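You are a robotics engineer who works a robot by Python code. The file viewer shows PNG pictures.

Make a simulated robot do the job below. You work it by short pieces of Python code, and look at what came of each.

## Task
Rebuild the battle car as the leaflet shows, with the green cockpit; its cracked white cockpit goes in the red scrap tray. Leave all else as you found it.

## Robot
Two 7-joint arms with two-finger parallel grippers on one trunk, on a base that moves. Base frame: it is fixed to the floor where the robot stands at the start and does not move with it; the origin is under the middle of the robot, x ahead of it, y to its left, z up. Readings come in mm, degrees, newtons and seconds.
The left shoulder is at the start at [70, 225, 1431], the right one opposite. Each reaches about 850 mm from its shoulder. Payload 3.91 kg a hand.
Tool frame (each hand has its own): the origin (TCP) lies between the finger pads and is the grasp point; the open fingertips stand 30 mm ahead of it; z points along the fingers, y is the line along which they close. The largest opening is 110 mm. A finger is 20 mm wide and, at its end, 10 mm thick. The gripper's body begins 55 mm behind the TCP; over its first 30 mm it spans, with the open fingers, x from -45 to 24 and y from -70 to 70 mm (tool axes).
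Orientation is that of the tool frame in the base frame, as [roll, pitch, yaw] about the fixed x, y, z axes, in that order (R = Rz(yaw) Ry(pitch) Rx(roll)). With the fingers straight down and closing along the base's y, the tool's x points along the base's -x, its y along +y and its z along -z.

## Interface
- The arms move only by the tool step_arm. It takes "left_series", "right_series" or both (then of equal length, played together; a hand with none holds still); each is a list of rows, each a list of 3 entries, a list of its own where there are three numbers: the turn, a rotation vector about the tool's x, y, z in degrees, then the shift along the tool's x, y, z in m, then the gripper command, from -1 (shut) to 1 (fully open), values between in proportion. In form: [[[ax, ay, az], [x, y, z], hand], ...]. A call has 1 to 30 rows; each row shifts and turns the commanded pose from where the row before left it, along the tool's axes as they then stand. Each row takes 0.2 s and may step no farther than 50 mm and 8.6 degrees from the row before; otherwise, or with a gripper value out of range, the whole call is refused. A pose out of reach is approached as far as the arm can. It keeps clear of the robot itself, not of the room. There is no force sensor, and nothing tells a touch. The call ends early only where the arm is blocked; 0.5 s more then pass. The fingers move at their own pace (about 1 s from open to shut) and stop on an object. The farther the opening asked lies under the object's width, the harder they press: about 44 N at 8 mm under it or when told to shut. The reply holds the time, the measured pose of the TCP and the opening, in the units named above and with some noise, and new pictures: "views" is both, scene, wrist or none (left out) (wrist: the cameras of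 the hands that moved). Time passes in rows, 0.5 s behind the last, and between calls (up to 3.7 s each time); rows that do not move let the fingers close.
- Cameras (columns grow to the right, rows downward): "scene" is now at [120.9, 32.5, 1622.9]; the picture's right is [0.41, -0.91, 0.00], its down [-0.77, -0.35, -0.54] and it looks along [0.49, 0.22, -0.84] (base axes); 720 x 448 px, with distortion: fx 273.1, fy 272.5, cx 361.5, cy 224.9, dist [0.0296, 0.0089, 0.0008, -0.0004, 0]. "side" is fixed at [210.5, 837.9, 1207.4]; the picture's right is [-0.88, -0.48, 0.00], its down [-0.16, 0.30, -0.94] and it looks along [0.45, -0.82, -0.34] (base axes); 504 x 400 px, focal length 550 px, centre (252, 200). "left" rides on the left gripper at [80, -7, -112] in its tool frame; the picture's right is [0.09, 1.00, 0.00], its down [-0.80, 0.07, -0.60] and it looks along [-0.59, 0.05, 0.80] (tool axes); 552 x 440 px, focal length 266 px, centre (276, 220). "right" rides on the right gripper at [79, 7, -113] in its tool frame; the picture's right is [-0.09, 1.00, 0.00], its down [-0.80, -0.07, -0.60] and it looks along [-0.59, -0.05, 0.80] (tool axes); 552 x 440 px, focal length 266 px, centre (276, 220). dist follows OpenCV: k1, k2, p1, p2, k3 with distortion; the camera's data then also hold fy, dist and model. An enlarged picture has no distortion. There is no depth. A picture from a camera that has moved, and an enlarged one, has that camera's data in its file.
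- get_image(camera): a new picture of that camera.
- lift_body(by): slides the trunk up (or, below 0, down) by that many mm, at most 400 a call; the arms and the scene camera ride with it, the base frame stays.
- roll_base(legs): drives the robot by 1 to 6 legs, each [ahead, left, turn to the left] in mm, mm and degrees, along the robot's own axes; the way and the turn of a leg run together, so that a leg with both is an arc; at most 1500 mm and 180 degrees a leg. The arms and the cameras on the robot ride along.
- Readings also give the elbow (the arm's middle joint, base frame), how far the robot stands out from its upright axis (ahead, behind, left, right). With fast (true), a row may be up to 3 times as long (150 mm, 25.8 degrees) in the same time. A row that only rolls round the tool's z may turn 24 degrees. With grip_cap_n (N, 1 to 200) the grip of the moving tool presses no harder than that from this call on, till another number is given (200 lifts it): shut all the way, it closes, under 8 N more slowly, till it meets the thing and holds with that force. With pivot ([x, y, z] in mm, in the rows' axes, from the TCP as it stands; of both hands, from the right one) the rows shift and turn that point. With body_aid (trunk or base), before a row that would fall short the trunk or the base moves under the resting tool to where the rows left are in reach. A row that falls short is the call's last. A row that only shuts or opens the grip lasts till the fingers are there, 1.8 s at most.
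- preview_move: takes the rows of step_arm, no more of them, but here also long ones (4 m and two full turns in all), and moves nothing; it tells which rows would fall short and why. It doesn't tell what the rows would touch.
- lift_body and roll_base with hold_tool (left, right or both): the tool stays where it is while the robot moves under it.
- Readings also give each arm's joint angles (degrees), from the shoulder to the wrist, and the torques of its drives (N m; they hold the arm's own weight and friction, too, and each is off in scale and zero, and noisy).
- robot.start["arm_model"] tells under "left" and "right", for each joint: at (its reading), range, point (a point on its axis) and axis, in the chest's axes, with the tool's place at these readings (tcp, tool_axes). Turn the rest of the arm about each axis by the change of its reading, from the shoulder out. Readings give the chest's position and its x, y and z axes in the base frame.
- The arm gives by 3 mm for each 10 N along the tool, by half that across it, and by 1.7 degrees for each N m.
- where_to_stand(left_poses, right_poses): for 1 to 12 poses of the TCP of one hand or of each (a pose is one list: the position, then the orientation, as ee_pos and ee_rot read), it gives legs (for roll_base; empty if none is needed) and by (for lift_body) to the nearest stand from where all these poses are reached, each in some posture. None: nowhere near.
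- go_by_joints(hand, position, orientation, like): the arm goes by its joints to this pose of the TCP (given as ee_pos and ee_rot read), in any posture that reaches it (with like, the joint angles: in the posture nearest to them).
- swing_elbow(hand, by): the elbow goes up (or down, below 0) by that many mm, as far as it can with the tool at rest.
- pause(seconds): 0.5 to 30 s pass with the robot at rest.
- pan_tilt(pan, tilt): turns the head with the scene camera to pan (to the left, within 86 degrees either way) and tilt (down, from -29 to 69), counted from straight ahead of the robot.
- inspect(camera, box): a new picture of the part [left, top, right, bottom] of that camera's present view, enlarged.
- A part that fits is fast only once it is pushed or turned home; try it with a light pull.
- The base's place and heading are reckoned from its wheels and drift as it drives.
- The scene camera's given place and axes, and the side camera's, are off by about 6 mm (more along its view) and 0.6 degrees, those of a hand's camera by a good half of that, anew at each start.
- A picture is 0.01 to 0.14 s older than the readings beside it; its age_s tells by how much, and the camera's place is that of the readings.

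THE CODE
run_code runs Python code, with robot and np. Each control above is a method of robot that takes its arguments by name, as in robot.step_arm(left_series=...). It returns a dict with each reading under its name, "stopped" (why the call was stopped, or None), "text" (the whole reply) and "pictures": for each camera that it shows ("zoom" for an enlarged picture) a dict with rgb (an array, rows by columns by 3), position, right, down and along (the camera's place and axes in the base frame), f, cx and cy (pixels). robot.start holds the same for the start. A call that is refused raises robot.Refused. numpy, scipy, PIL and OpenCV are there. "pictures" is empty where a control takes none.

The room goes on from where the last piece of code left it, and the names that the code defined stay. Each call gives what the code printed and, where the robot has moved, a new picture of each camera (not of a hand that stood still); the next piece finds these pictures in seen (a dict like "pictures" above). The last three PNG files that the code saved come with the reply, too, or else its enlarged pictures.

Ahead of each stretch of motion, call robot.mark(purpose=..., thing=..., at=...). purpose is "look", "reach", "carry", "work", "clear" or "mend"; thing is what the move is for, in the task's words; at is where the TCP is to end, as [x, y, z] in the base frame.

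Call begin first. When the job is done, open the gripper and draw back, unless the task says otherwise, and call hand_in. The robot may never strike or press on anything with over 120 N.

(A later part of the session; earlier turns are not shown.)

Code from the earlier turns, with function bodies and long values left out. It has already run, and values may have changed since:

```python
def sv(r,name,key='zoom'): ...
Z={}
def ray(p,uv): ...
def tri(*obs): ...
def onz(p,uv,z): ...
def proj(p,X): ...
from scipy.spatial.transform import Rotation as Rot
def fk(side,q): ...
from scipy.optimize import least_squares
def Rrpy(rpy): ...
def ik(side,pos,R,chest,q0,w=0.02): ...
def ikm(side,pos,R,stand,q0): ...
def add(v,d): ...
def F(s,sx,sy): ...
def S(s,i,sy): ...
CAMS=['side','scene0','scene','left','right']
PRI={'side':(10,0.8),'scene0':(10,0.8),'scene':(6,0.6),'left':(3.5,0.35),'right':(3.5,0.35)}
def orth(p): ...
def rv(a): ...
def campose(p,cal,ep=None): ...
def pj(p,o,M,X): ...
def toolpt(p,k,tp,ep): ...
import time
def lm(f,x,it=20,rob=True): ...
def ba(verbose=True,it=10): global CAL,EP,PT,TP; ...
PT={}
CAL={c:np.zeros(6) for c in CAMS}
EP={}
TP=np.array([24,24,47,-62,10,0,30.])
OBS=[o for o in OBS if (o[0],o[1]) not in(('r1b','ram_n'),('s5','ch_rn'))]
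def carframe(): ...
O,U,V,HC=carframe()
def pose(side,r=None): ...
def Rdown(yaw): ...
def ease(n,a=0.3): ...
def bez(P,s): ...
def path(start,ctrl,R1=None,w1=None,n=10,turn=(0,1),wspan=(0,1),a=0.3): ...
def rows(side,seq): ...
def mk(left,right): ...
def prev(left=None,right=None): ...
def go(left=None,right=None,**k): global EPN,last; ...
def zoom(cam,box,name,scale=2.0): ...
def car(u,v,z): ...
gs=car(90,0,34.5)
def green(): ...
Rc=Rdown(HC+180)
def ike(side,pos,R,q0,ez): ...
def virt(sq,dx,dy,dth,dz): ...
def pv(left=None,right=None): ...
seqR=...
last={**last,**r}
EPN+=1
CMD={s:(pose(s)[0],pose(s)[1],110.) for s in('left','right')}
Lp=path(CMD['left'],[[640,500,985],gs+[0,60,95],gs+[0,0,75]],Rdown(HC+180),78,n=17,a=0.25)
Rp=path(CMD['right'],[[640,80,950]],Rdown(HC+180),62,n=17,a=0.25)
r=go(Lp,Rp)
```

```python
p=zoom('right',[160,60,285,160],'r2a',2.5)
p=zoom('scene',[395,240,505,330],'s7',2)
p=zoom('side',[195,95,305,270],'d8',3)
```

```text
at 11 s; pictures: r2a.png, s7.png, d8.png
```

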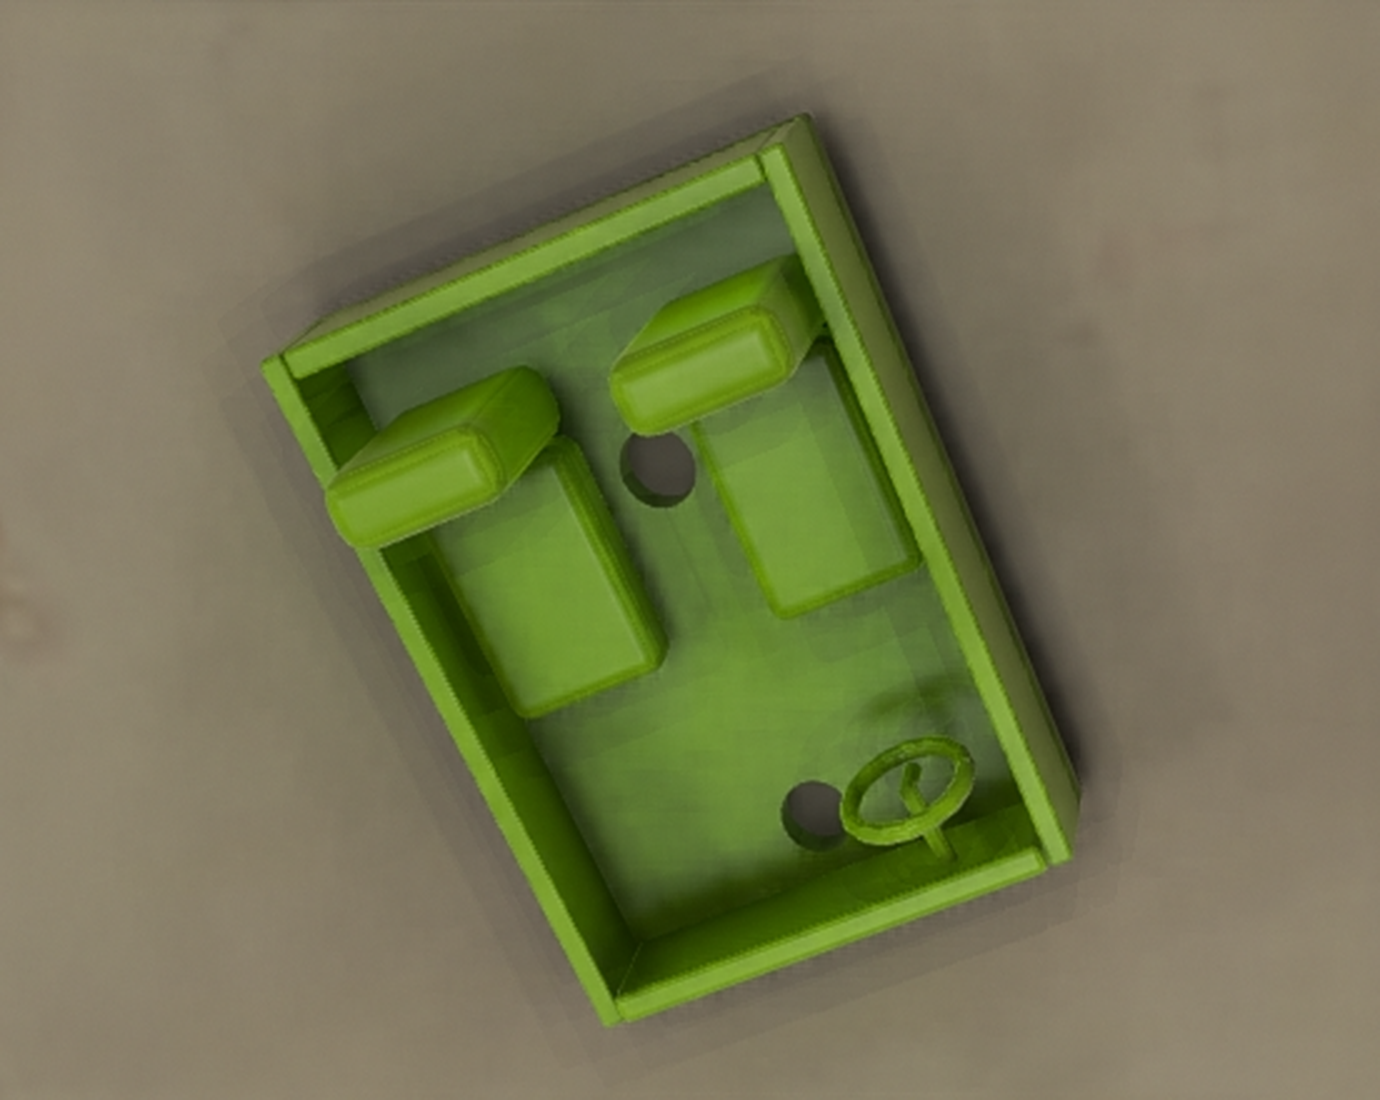

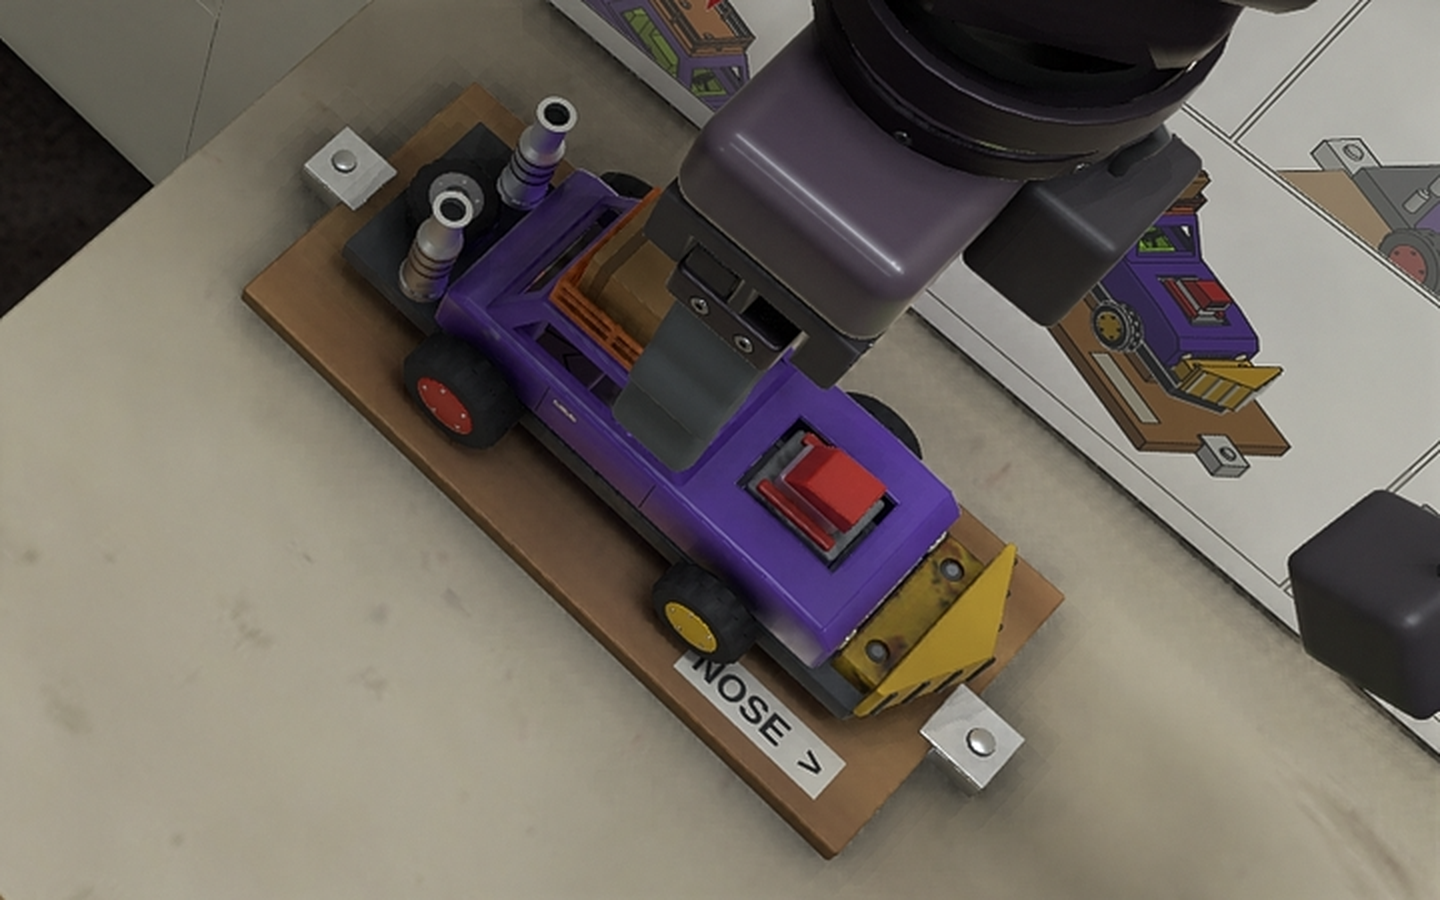

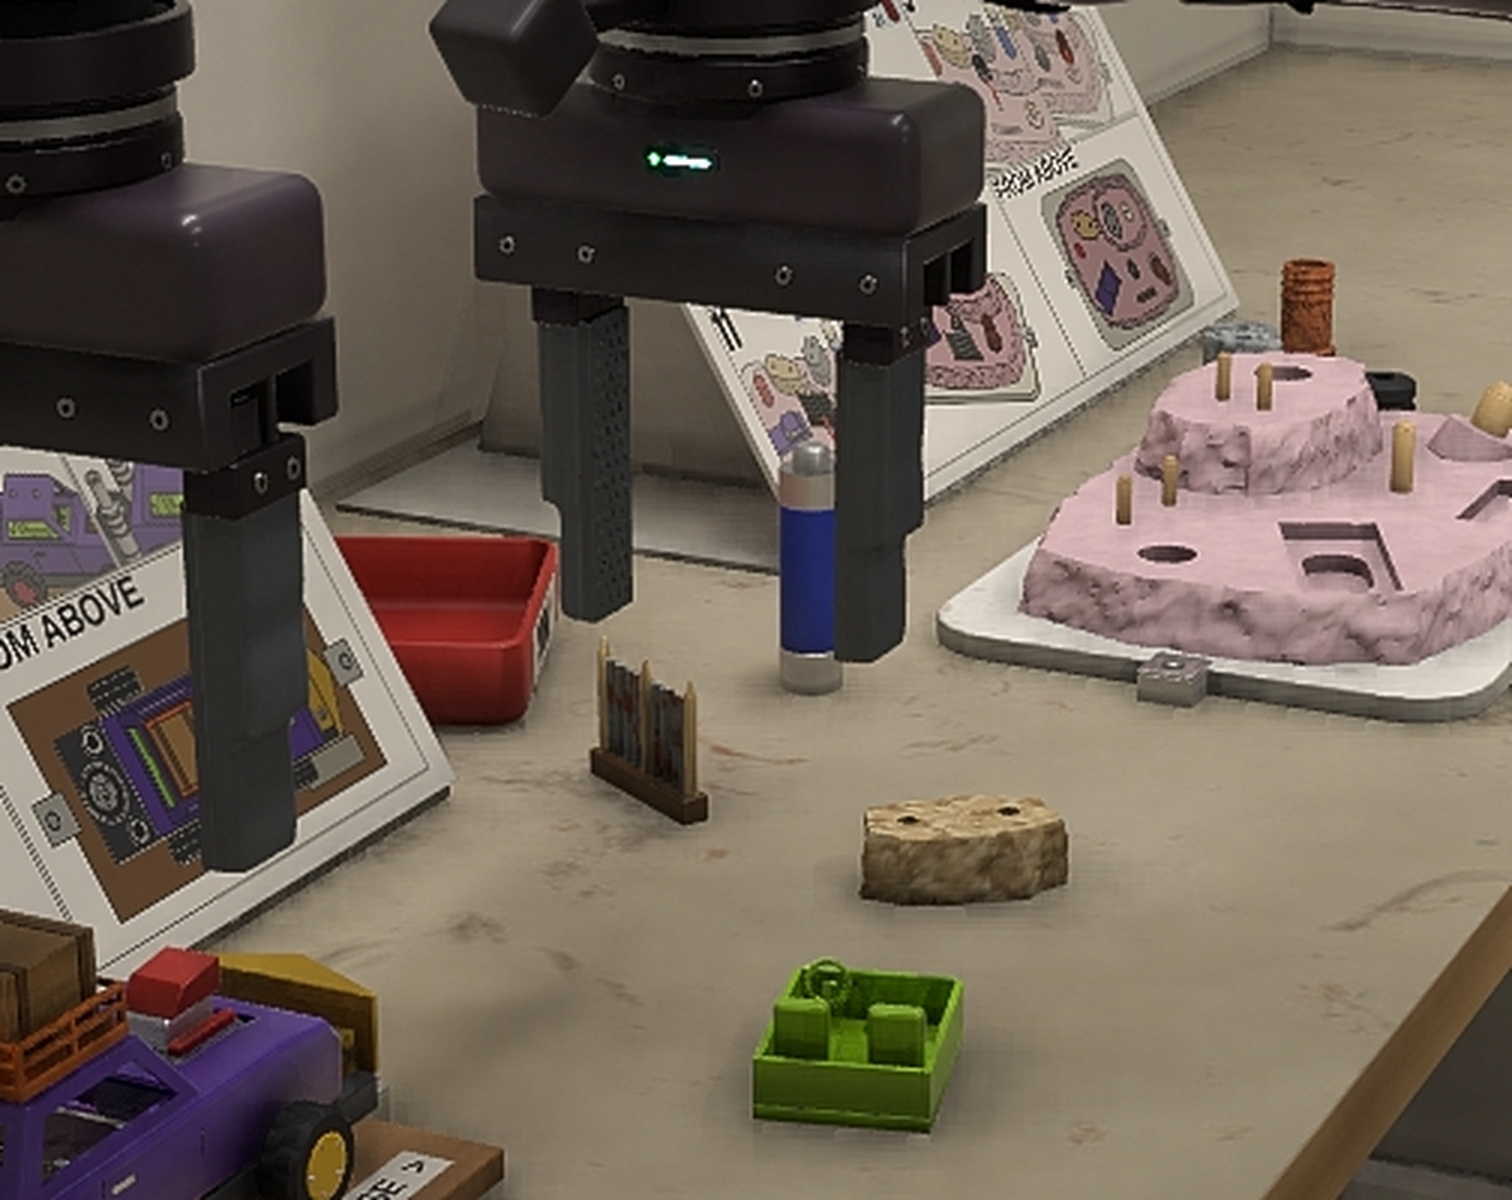

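```python
print(EPN,Z['l2a']['ep'])
add('l2a',dict(exh_n=(503,158),exh_f=(999,216),spare=(747,78),crate_rn=(531,690),crate_rf=(885,722),crate_fn=(519,1025),crate_ff=(834,1053)))
add('l2b',dict(plate_fn=(315,786),plate_ff=(904,831),ram_tip=(608,937),ram_n=(421,853),ram_f=(809,881),rpin_n=(512,784),rpin_f=(726,800),hole_fn=(530,708),hole_ff=(732,723),hole_rn=(541,496),hole_rf=(760,513),scoop_fn=(577,744),scoop_ff=(688,753)))
add('l2b',{F('left',1,-1):(186,462),F('left',-1,-1):(201,664),F('left',1,1):(1128,539),F('left',-1,1):(1079,727)})
add('d7',{S('left',1,1):(497,107),S('left',0,1):(570,117),S('left',0,-1):(753,139),S('left',1,-1):(830,149),F('left',1,1):(593,473),F('left',-1,1):(640,448)})
add('d8',{S('right',1,1):(507,244),S('right',0,1):(586,253),S('right',0,-1):(784,274),S('right',1,-1):(868,284),F('right',1,1):(595,622),F('right',-1,1):(633,602)})
add('r2a',dict(g_rn=(261,364),g_rf=(782,143),g_ff=(1073,857),g_fn=(606,1026),g_hr=(658,468),g_hf=(816,815)))
add('s7',dict(plate_rn=(243,292),plate_rf=(475,83),plate_fn=(835,852),plate_ff=(1064,597),screw_r=(344,160),screw_f=(981,741),exh_n=(453,208),exh_f=(556,115),hub_r=(445,405),hub_f=(690,627),ch_rf=(481,123),rpin_n=(877,650),rpin_f=(951,569),ram_f=(1014,544),hole_fn=(832,570),hole_ff=(898,502),hole_rn=(739,484),hole_rf=(802,417)))
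add('s1',dict(rpin_n=(1027,583),rpin_f=(1077,467),hole_fn=(941,508),hole_ff=(983,408),hole_rn=(797,464),hole_rf=(841,366)))
add('r1b',dict(rpin_n=(298,497),rpin_f=(263,653),hole_fn=(423,562),hole_ff=(386,694),hole_rn=(607,587),hole_rf=(559,717)))
ODO=np.zeros(3)
def odo(p,od,o,M=None):
    if p.get('ep')!=1:return o,M
    c=np.array([260,134,0.]);Rz=rv([0,0,od[2]]);return c+Rz@(o-c)+np.array([od[0],od[1],0]),(None if M is None else Rz@M)
def ba(verbose=True,it=8):
    global PT,CAL,EP,TP,ODO
    names=sorted({k for v,k,uv in OBS if isinstance(k,str)})
    names=[n for n in names if sum(k==n for v,k,uv in OBS)>=2]
    for n in names:
        if n not in PT: PT[n]=tri(*[(v,uv) for v,k,uv in OBS if k==n])[0]
    eps=sorted({(Z[v]['ep'],Z[v]['cam']) for v,k,uv in OBS if Z[v]['cam'] in('left','right')}|{(Z[v]['ep'],k[1]) for v,k,uv in OBS if not isinstance(k,str)})
    ob=[o for o in OBS if not isinstance(o[1],str) or o[1] in names]
    x0=np.r_[np.concatenate([CAL[c] for c in CAMS]),TP,ODO,np.concatenate([EP.get(e,np.zeros(6)) for e in eps]),np.concatenate([PT[n] for n in names])]
    nc=6*len(CAMS);views=sorted({o[0] for o in ob});ni={n:i for i,n in enumerate(names)}
    VW={}
    for v in views:
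        ii=[i for i,o in enumerate(ob) if o[0]==v]
        VW[v]=([i for i in ii if isinstance(ob[i][1],str)],[i for i in ii if not isinstance(ob[i][1],str)],orth(Z[v]))
    UV=np.array([o[2] for o in ob],float)
    def un(x):
        cal={c:x[6*i:6*i+6] for i,c in enumerate(CAMS)};tp=x[nc:nc+7];od=x[nc+7:nc+10];o=nc+10
        ep={e:x[o+6*i:o+6*i+6] for i,e in enumerate(eps)};o+=6*len(eps)
        return cal,tp,od,ep,x[o:].reshape(-1,3)
    cache={}
    def f(x):
        cal,tp,od,ep,pt=un(x);key=x[:nc+10+6*len(eps)].tobytes()
        if key not in cache:
            if len(cache)>400:cache.clear()
            cp={};tl={}
            for v in views:
                o,M=campose(Z[v],cal,ep)
                if Z[v]['cam'] in('scene','left','right'):o,M=odo(Z[v],od,o,M)
                cp[v]=(o,M)
                for i in VW[v][1]:tl[i]=odo(Z[v],od,toolpt(Z[v],ob[i][1],tp,ep))[0]
            cache[key]=(cp,tl)
        cp,tl=cache[key];R_=np.empty((len(ob),2))
        for v in views:
            a,b,_=VW[v];X=np.array([pt[ni[ob[i][1]]] for i in a]+[tl[i] for i in b]);p=Z[v]
            q=(X-cp[v][0])@cp[v][1];R_[a+b]=(np.array([p['cx'],p['cy']])+p['f']*q[:,:2]/q[:,2:])*p['scale']-0.5
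        res=[((R_-UV)/2).ravel()]
        for c in CAMS: res.append(np.r_[cal[c][:3]/PRI[c][0],cal[c][3:]/PRI[c][1]])
        for e in eps: res.append(np.r_[ep[e][:3]/0.7,ep[e][3:]/0.15])
        res.append((tp-[24,30,52,-62,10,0,30])/[2,20,20,20,0.5,0.5,0.5]);res.append(od/[4,4,0.7])
        return np.concatenate(res)
    x,fun,H=lm(f,x0,it)
    CAL,TP,ODO,EP,pt=un(x);PT.update(dict(zip(names,pt)))
    rr=fun[:2*len(ob)].reshape(-1,2)*2
    if verbose:
        print('rms px',np.sqrt((rr**2).mean()))
        for o,e in zip(ob,rr):
            if np.abs(e).max()>4.5:print('  big',o,e)
        for c in CAMS:print(c,np.round(CAL[c],2).tolist())
        print('TP',TP.round(2).tolist(),'ODO',ODO.round(2).tolist());
        for e in eps:print(e,EP[e].round(2).tolist())
t0=time.time();ba();print(time.time()-t0)
O,U,V,HC=carframe();print(O)
def incar(X):q=np.array(X)-O;return np.array([q@U,q@V,q[2]])
for n in PT:
    if not n.startswith('g_'):print(n,incar(PT[n]))
GC,GU,GV,HG=green()
```

```text
3 3
rms px 2.0972744049318424
  big ('d1', 'crate_rf', (520, 190)) [-4.5  1.7]
  big ('l1a', ('T', 'left', 'F', 1, -1), (1230, 376)) [5.5 6.7]
  big ('l1a', ('T', 'left', 'F', -1, -1), (1259, 581)) [4.1 7.4]
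  big ('l1b', ('T', 'left', 'F', 1, 1), (364, 127)) [4.8 5.7]
  big ('l1b', ('T', 'left', 'F', -1, 1), (307, 300)) [4.9 8. ]
  big ('l2b', 'ram_n', (421, 853)) [-0.3 -4.5]
  big ('l2b', ('T', 'left', 'F', 1, -1), (186, 462)) [ -8.1 -12.2]
  big ('l2b', ('T', 'left', 'F', -1, -1), (201, 664)) [-8.2 -9.9]
  big ('l2b', ('T', 'left', 'F', 1, 1), (1128, 539)) [-14.5 -13.1]
  big ('l2b', ('T', 'left', 'F', -1, 1), (1079, 727)) [-14.5  -6.9]
side [-3.19, 0.92, 14.82, 0.33, 0.18, 0.3]
scene0 [-0.94, 1.93, 12.55, -0.04, 0.46, 0.36]
scene [0.27, 5.07, 10.63, -0.06, 0.28, 0.46]
left [1.08, 5.73, 0.93, 0.09, -0.15, 0.11]
right [-2.66, 1.71, -4.98, -0.01, 0.21, -0.11]
TP [23.38, 25.09, 45.77, -63.59, 9.7, 0.75, 29.97] ODO [0.56, -0.19, 0.12]
(1, 'left') [-0.15, 0.54, -0.44, 0.0, 0.0, 0.1]
(1, 'right') [-0.88, -0.47, 0.11, 0.12, -0.0, -0.08]
(3, 'left') [0.38, 0.09, -0.0, 0.05, 0.06, -0.02]
(3, 'right') [0.52, 0.08, 0.56, 0.04, 0.04, -0.01]
6.265545845031738
headings -87.34323267884352 -87.38106490514565 -87.4594099626772
[678.6 369.3 849.5]
ram_f [166.3  26.6  19.8]
plate_ff [184.8  47.5 -22.2]
ch_rf [ 0.  27.1  0.1]
ch_rn [ -0.  -27.1  -0.1]
crate_ff [83.8 14.8 64.1]
crate_fn [ 83.9 -14.2  64.1]
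crate_rf [55.  14.6 64.2]
crate_rn [ 55.2 -14.6  64.6]
door_fb [ 98.7 -26.5   3.1]
door_ft [ 98.5 -26.7  19.7]
exh_f [20.3 20.2 44.1]
exh_n [ 20.2 -19.8  43.9]
hub_f [126.2 -38.6  -2.3]
hub_r [ 47.2 -40.4  -2.4]
plate_fn [184.8 -47.7 -21.4]
plate_fn_b [184.6 -47.3 -28.9]
plate_rf [-14.   47.4 -22.2]
plate_rn [-13.6 -47.7 -22.1]
plate_rn_b [-13.9 -47.4 -29. ]
rack_fn [ 87.  -18.1  52.1]
rack_rn [ 52.2 -18.4  52.3]
rackb_fn [ 86.7 -18.9  41.5]
rackb_rn [ 51.7 -18.7  41. ]
ram_n [166.5 -27.   19.4]
ram_tip [179.2  -0.4  19.4]
screw_f [192.1  -0.9 -17.6]
screw_r [-21.4   0.1 -19.1]
spare [12.3 -0.  10.9]
hole_ff [140.9  13.   22. ]
hole_fn [141.1 -13.   22.2]
hole_rf [111.6  13.   22.3]
hole_rn [111.8 -13.   22.8]
rpin_f [160.2  14.7  10.6]
rpin_n [160.3 -15.4  10.7]
green [593.2  97.4 835.8] -72.33145470408712
  g_ff [26.9 20.8 -0.1]
  g_fn [ 26.8 -20.8   0. ]
  g_fn_b [ 26.9 -20.8 -15.6]
  g_hf [ 19.9  -0.1 -11.7]
  g_hr [ -9.   -0.  -11.6]
  g_rf [-26.8  20.8  -0.1]
  g_rn [-26.9 -20.8   0.1]
  g_rn_b [-26.7 -20.8 -15.4]
at 11 s; pictures: none, as the robot has not moved
```

```python
for v in('l1a','l1b','l2a','l2b','r1a','r1b','r2a'):
    p=Z[v];pos,rot,w=p[p['cam']+'_ee'];R=Rrpy(rot)
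    print(v,(R.T@(np.array(p['position'])-pos)).round(2).tolist(),Rot.from_matrix(R.T@orth(p)).as_euler('xyz',degrees=True).round(2).tolist(),p['f'],p['cx'],p['cy'])
for s in('left','right'):
    p=robot.start['pictures'][s];R=Rrpy(robot.start[s+'_ee_rot'])
    print(s,(R.T@(np.array(p['position'])-robot.start[s+'_ee_pos'])).round(2).tolist(),Rot.from_matrix(R.T@orth(p)).as_euler('xyz',degrees=True).round(2).tolist())
    p=seen[s] if s in seen else None
r=robot.get_image(camera='left');print(r['text'],r['taken'],{k:v for k,v in r['pictures']['left'].items() if k!='rgb'})
print(Z['l2a']['position'])
```

```text
l1a [79.52, -7.57, -111.59] [-36.32, -0.02, 84.9] 732.9 759.0 330.0
l1b [79.52, -7.57, -111.59] [-36.32, -0.02, 84.9] 837.6 -113.7 220.0
l2a [79.21, -6.36, -112.93] [-36.49, 0.08, 84.84] 735.5 265.0 607.2
l2b [79.21, -6.36, -112.93] [-36.49, 0.08, 84.84] 735.5 265.0 358.0
r1a [79.93, 7.49, -111.23] [-36.6, -0.09, 95.01] 1127.5 618.7 888.5
r1b [79.93, 7.49, -111.23] [-36.6, -0.09, 95.01] 639.6 50.4 288.4
r2a [79.41, 8.36, -113.02] [-36.33, -0.06, 95.06] 1172.6 511.4 704.0
left [79.71, -7.46, -111.99] [-36.39, 0.04, 85.13]
right [78.31, 6.87, -113.32] [-36.47, 0.18, 94.87]
taken  {'position': array([ 671. ,  354.3, 1073.6]), 'right': array([ 1. ,  0.1, -0. ]), 'down': array([ 0.1, -0.8,  0.6]), 'along': array([ 0.1, -0.6, -0.8]), 'f': 266.5, 'cx': 276.0, 'cy': 220.0, 'age_s': 0.043}
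[ 671.   354.3 1073.6]
at 11 s; pictures: none, as the robot has not moved
```

```python
MOUNT={'left':(np.array([79.5,-7.1,-112.2]),Rrpy([-36.42,0.0,85.0])),'right':(np.array([79.4,7.3,-112.4]),Rrpy([-36.45,0.0,95.0]))}
def tool_from_cam(p,s):
    R=orth(p)@MOUNT[s][1].T;return np.array(p['position'],float)-R@MOUNT[s][0],R
def retie():
    tb={}
    for v,p in Z.items():
        if p.get('cam') in('left','right') and 'ep' in p:tb[(p['ep'],p['cam'])]=tool_from_cam(p,p['cam'])
    for v,p in Z.items():
        for s in('left','right'):
            if (p.get('ep'),s) in tb:
                t,R=tb[(p['ep'],s)];p[s+'_ee']=(t,Rot.from_matrix(R).as_euler('xyz',degrees=True),p[s+'_ee'][2])
retie();ba()
O,U,V,HC=carframe();print(O)
def truetool(s,ep=None,view=None):
    ep=ep or EPN
    v=[p for p in Z.values() if p.get('ep')==ep and p.get('cam')==s][0]
    pos,rot,w=v[s+'_ee'];e=EP.get((ep,s),np.zeros(6));return pos+e[:3],rv(e[3:])@Rrpy(rot)
def show(s):
    p,R=truetool(s);Rcar=Rdown(HC+180)
    print(s,'TCP in car frame',incar(p).round(2).tolist(),'tilt (about u, v, z)',(np.array([U,V,[0,0,1]])@np.degrees(Rot.from_matrix(R@Rcar.T).as_rotvec())).round(2).tolist(),'world',p)
show('left');show('right')
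for n in ('ch_rf','ch_rn','plate_rf','plate_rn','plate_fn','plate_ff','hole_ff','hole_fn','hole_rf','hole_rn','exh_f','exh_n','spare','rpin_f','rpin_n','door_fb','door_ft','ram_f','ram_n'):print(n,incar(PT[n]).round(2).tolist())
GC,GU,GV,HG=green()
```

```text
rms px 1.0032280824450228
  big ('r1b', ('T', 'right', 'F', -1, 1), (675, 560)) [-0.7 -5. ]
side [-1.26, -0.37, 14.68, 0.26, 0.02, 0.18]
scene0 [-1.81, 1.33, 12.8, -0.07, 0.5, 0.24]
scene [0.05, 4.58, 11.13, -0.12, 0.26, 0.35]
left [0.34, 5.18, 0.96, -0.07, 0.12, 0.11]
right [-2.58, 0.87, -4.8, -0.07, 0.17, -0.16]
TP [23.46, 25.12, 45.81, -64.02, 9.65, 0.86, 30.02] ODO [0.63, -0.01, 0.11]
(1, 'left') [-0.31, 0.2, 0.11, -0.06, -0.0, -0.09]
(1, 'right') [-0.32, -0.07, 0.87, 0.12, 0.07, 0.01]
(3, 'left') [0.06, 0.27, -0.81, 0.02, -0.01, -0.07]
(3, 'right') [0.53, -0.24, 0.04, -0.02, -0.04, 0.03]
headings -87.19226229568675 -87.33004449925204 -87.31517438099311
[678.3 369.6 849.6]
left TCP in car frame [94.01, -0.83, 110.89] tilt (about u, v, z) [-0.21, 0.05, 0.28] world [682.1 275.6 960.5]
right TCP in car frame [290.04, -53.19, 100.76] tilt (about u, v, z) [0.09, 0.0, -0.13] world [639.4  77.3 950.4]
ch_rf [0.07, 27.11, 0.06]
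ch_rn [-0.07, -27.11, -0.06]
plate_rf [-13.9, 47.49, -22.26]
plate_rn [-13.64, -47.63, -22.17]
plate_fn [184.64, -47.63, -21.54]
plate_ff [184.8, 47.57, -22.17]
hole_ff [140.76, 12.95, 21.92]
hole_fn [140.89, -12.93, 22.07]
hole_rf [111.41, 12.97, 22.28]
hole_rn [111.62, -12.99, 22.65]
exh_f [20.4, 20.08, 44.2]
exh_n [20.32, -19.8, 44.01]
spare [12.51, 0.07, 10.77]
rpin_f [160.08, 14.75, 10.58]
rpin_n [160.14, -15.28, 10.5]
door_fb [98.58, -26.56, 3.18]
door_ft [98.37, -26.81, 19.77]
ram_f [166.17, 26.58, 19.75]
ram_n [166.21, -26.94, 19.44]
green [593.5  97.6 836.1] -72.24726091823705
  g_ff [26.8 20.8 -0. ]
  g_fn [ 26.7 -20.8   0.1]
  g_fn_b [ 26.9 -20.7 -15.6]
  g_hf [ 19.9  -0.1 -11.6]
  g_hr [ -9.   -0.  -11.5]
  g_rf [-26.7  20.8  -0.1]
  g_rn [-26.8 -20.8   0. ]
  g_rn_b [-26.7 -20.8 -15.4]
at 11 s; pictures: none, as the robot has not moved
```

```python
def aim(s,p_true,R_true=None):
    """commanded pose that brings the measured tool to the wanted one"""
    p,R=truetool(s);cp,cR,w=CMD[s]
    return cp+(np.array(p_true)-p),(cR if R_true is None else R_true@R.T@cR)
Rc=Rdown(HC+180)
tp,tR=aim('left',car(90,0,34.3),Rc)
robot.mark(purpose='reach',thing='purple body shell of the battle car',at=car(90,0,34.3).round().tolist())
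Lp=path(CMD['left'],[tp+[0,0,45],tp],tR,70,n=8,turn=(0,0.5),a=0.4)
r=go(Lp)
p=zoom('left',[150,30,400,230],'l3a',2.5)
p=zoom('side',[80,200,220,330],'d9',3)
```

```text
left pos [682.7 280.4 883.3] err [-1.1 -2.7  0.6] rot [179.8, -0.1, 92.5] roterr [0.15, 0.01, 0.06] w 75.0 
  q [81.2, -6.1, -118.6, 69.1, -60.9, 0.9, 53.0] 
  tau [16.64, -1.09, 6.28, -0.2, -0.01, 0.12, -0.01]
t 13.5 stopped None chest [264.7, 135.5, 1341.9]
[]
at 14 s; pictures: scene, left, side, l3a.png, d9.png
```

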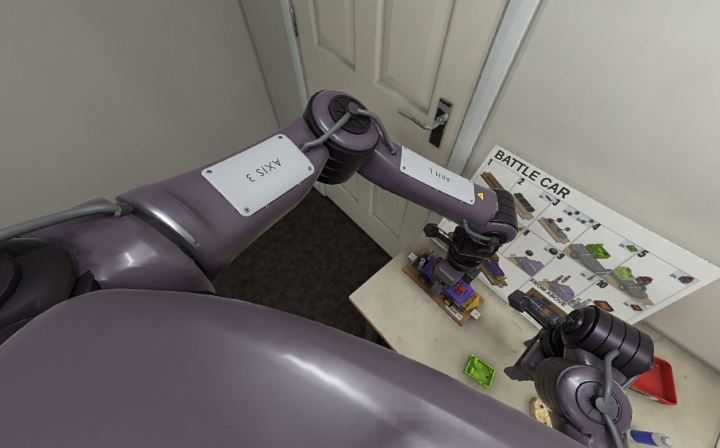

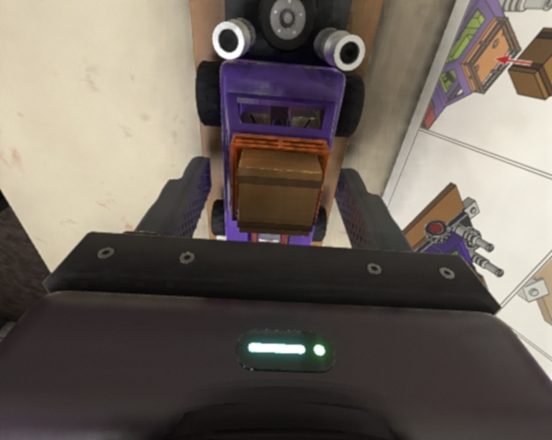

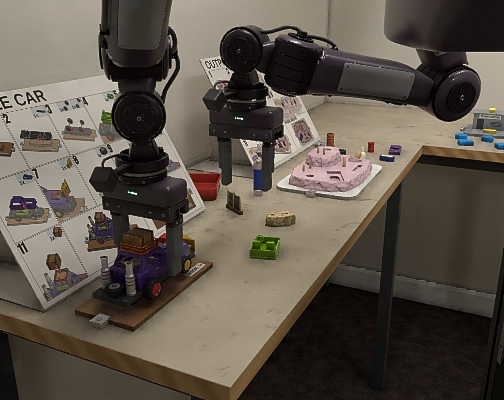

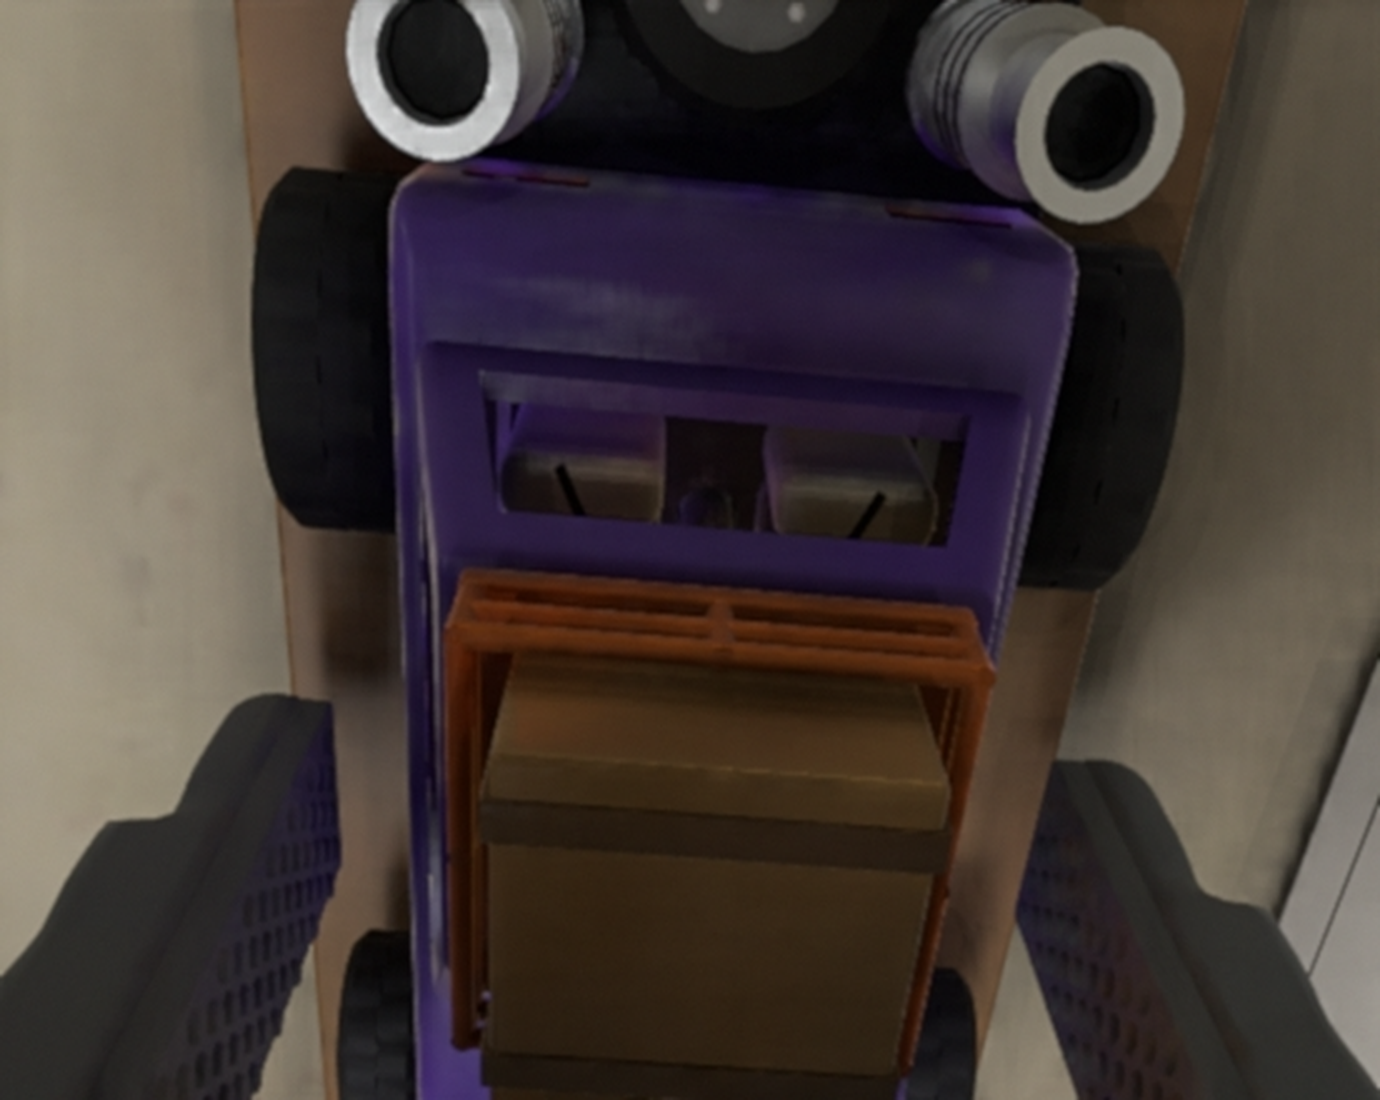

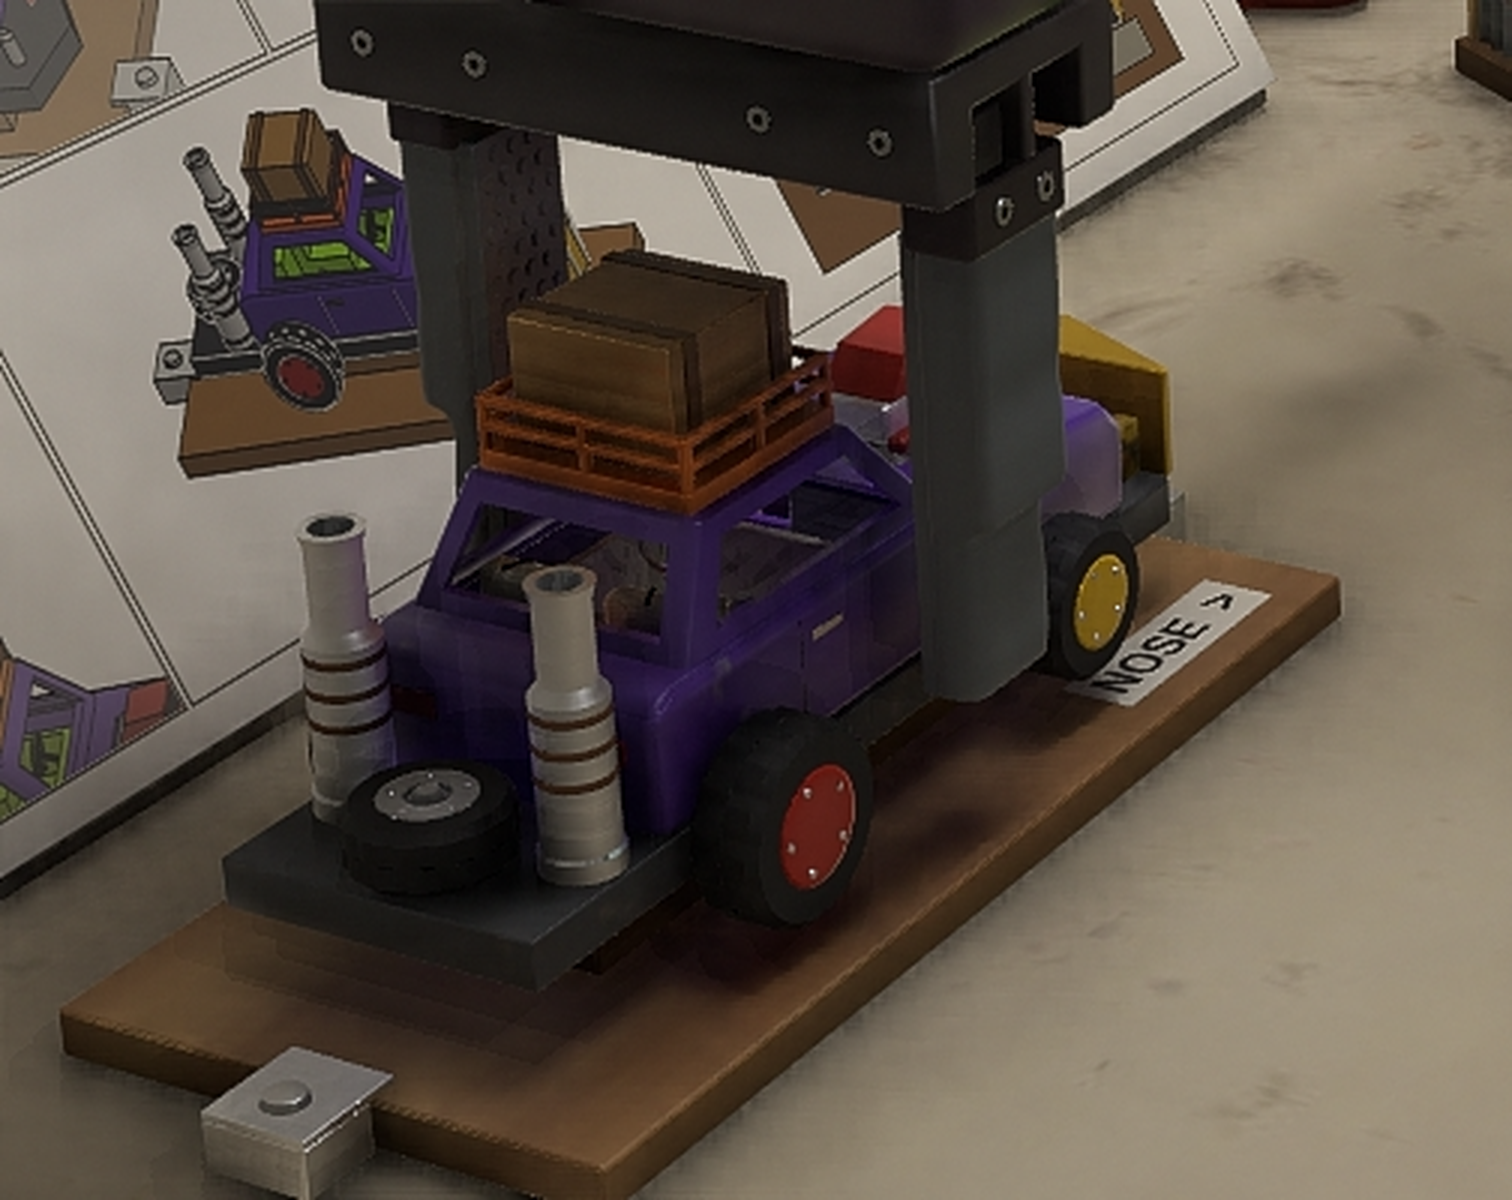

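```python
def loc(s,obs,keep=True):
    """locate hand s in this epoch from a few picked points, with the fitted cameras"""
    retie();ob=[(v,k,uv) for v,d in obs.items() for k,uv in d.items()];e_=Z[ob[0][0]]['ep']
    def f(x):
        ep={(e_,s):x};res=[]
        for v,k,uv in ob:
            X=(PT[k] if isinstance(k,str) else toolpt(Z[v],k,TP,ep))
            res.append((pj(Z[v],*campose(Z[v],CAL,ep),X)-uv)/2)
        return np.r_[np.concatenate(res),x[:3]/0.8,x[3:]/0.15]
    so=least_squares(f,np.zeros(6),loss='soft_l1',f_scale=2);EP[(e_,s)]=so.x
    print('offset',so.x.round(2).tolist(),'res',[(k if isinstance(k,str) else k[2:],r.round(0).tolist()) for (v,k,uv),r in zip(ob,so.fun[:-6].reshape(-1,2)*2)])
    if keep:OBS.extend(ob)
    show(s)
loc('left',{'l3a':dict(exh_n=(434,57),exh_f=(1099,126),crate_rn=(491,753),crate_rf=(947,777)),'d9':{S('left',1,1):(361,41),S('left',0,1):(473,64),S('left',0,-1):(758,118),S('left',1,-1):(880,142)}})
```

```text
offset [-0.0, -1.4, 0.28, 0.07, -0.1, -0.03] res [('exh_n', [2.0, -0.0]), ('exh_f', [0.0, -2.0]), ('crate_rn', [-6.0, 2.0]), ('crate_rf', [1.0, 8.0]), (('S', 1, 1), [1.0, -1.0]), (('S', 0, 1), [1.0, -2.0]), (('S', 0, -1), [-0.0, -1.0]), (('S', 1, -1), [-1.0, -2.0])]
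left TCP in car frame [89.32, 0.87, 33.73] tilt (about u, v, z) [0.23, 0.16, -0.22] world [683.6 280.4 883.4]
at 14 s; pictures: none, as the robot has not moved
```

```python
tp,tR=aim('left',car(89.3,0,33.8))
robot.mark(purpose='reach',thing='purple body shell of the battle car',at=car(89.3,0,33.8).round().tolist())
r=go([(tp,tR,60),(tp,tR,0)],grip_cap_n=25)
p=zoom('left',[150,10,400,210],'l4a',2.5)
p=zoom('side',[80,200,220,330],'d10',3)
```

```text
left pos [682.6 281.1 882.6] err [-0.3 -2.  -0.1] rot [-179.9, -0.1, 92.5] roterr [0.14, 0.31, 0.06] w 53.3 
  q [81.1, -6.2, -118.6, 69.1, -61.2, 1.0, 53.0] 
  tau [16.71, -1.33, 6.6, -0.52, 0.09, 0.11, 0.02]
t 14.7 stopped None chest [264.8, 135.7, 1341.9]
[]
at 15 s; pictures: scene, left, side, l4a.png, d10.png
```

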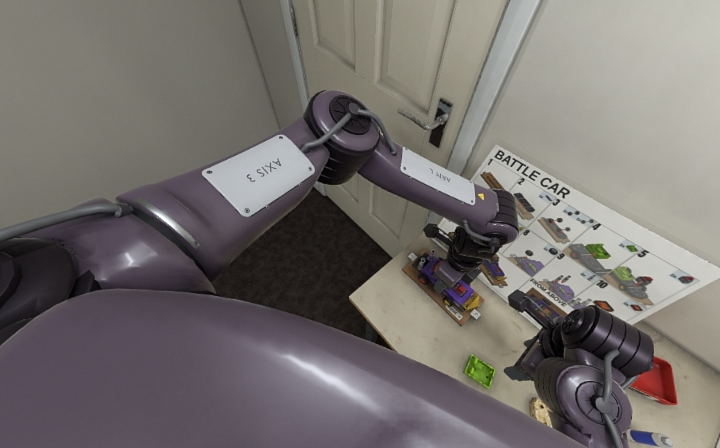

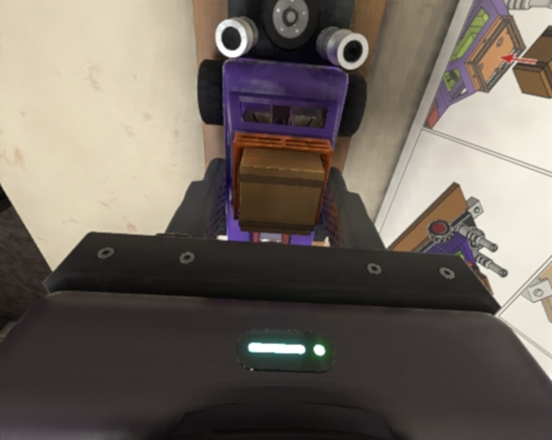

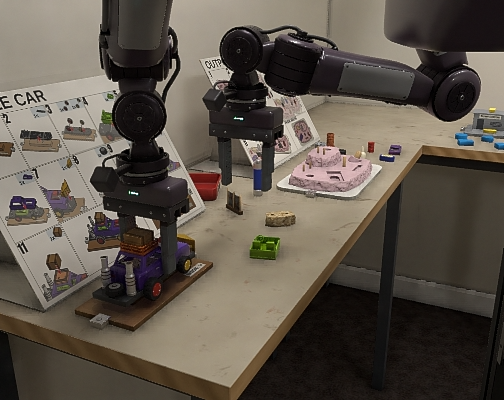

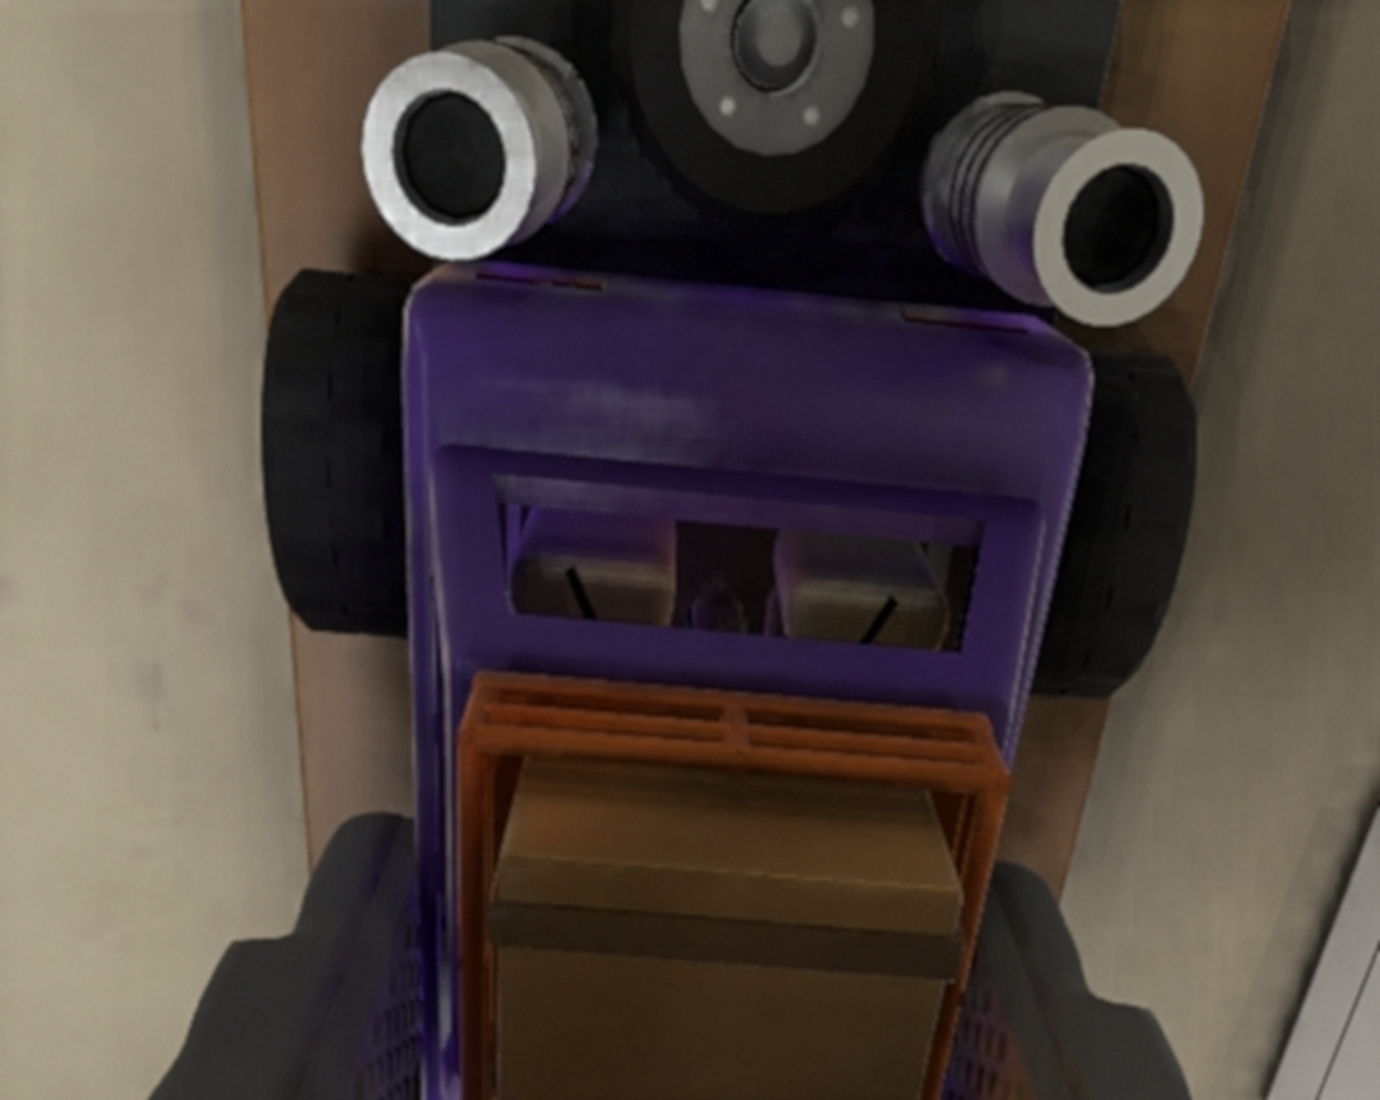

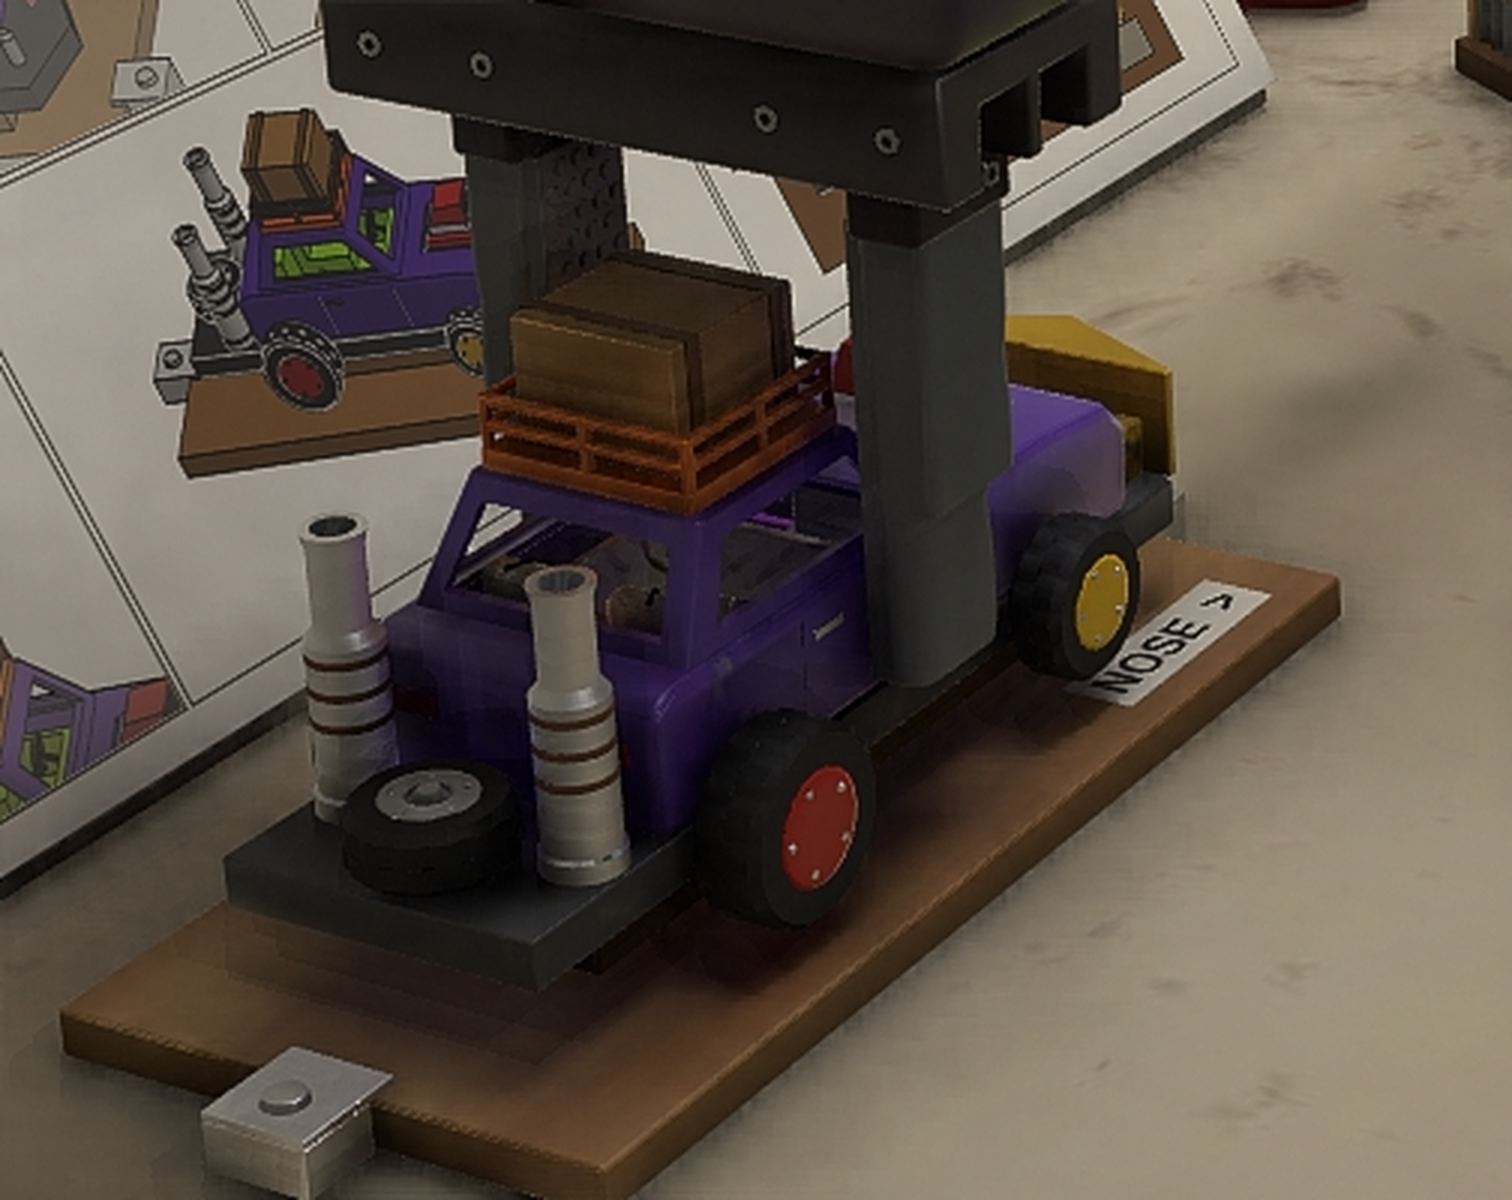

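```python
loc('left',{'d10':{S('left',1,1):(369,43),S('left',0,1):(481,65),S('left',0,-1):(766,118),S('left',1,-1):(887,141)},'l4a':dict(exh_n=(449,155),exh_f=(1117,228),spare=(775,38))},keep=False)
SHELL_CMD=CMD['left'];SHELL_TRUE=truetool('left');SHELL_TAU=last['left_joint torques']
robot.mark(purpose='work',thing='purple body shell of the battle car',at=(SHELL_TRUE[0]+[0,0,4]).round().tolist())
r=go(path(CMD['left'],[SHELL_CMD[0]+[0,0,4]],n=3))
p=zoom('left',[150,10,400,210],'l5a',2.5)
p=zoom('side',[80,200,220,330],'d11',3)
```

```text
offset [-0.72, 0.02, 0.11, 0.06, -0.07, 0.14] res [(('S', 1, 1), [-0.0, 1.0]), (('S', 0, 1), [-0.0, -0.0]), (('S', 0, -1), [-2.0, 0.0]), (('S', 1, -1), [-1.0, 0.0]), ('exh_n', [1.0, 2.0]), ('exh_f', [0.0, -3.0]), ('spare', [-0.0, 0.0])]
left TCP in car frame [89.87, 0.0, 33.26] tilt (about u, v, z) [0.04, 0.21, -0.19] world [682.7 279.8 882.9]
left pos [682.6 281.1 886.5] err [-0.3 -2.  -0.2] rot [179.8, 0.1, 92.3] roterr [-0.05, 0.01, -0.14] w 53.0 
  q [81.5, -5.6, -118.2, 70.1, -61.2, 0.9, 53.2] 
  tau [17.8, -1.58, 6.89, -0.84, 0.0, 0.13, 0.02]
t 15.5 stopped None chest [265.0, 135.6, 1341.9]
[]
at 16 s; pictures: scene, left, side, l5a.png, d11.png
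```

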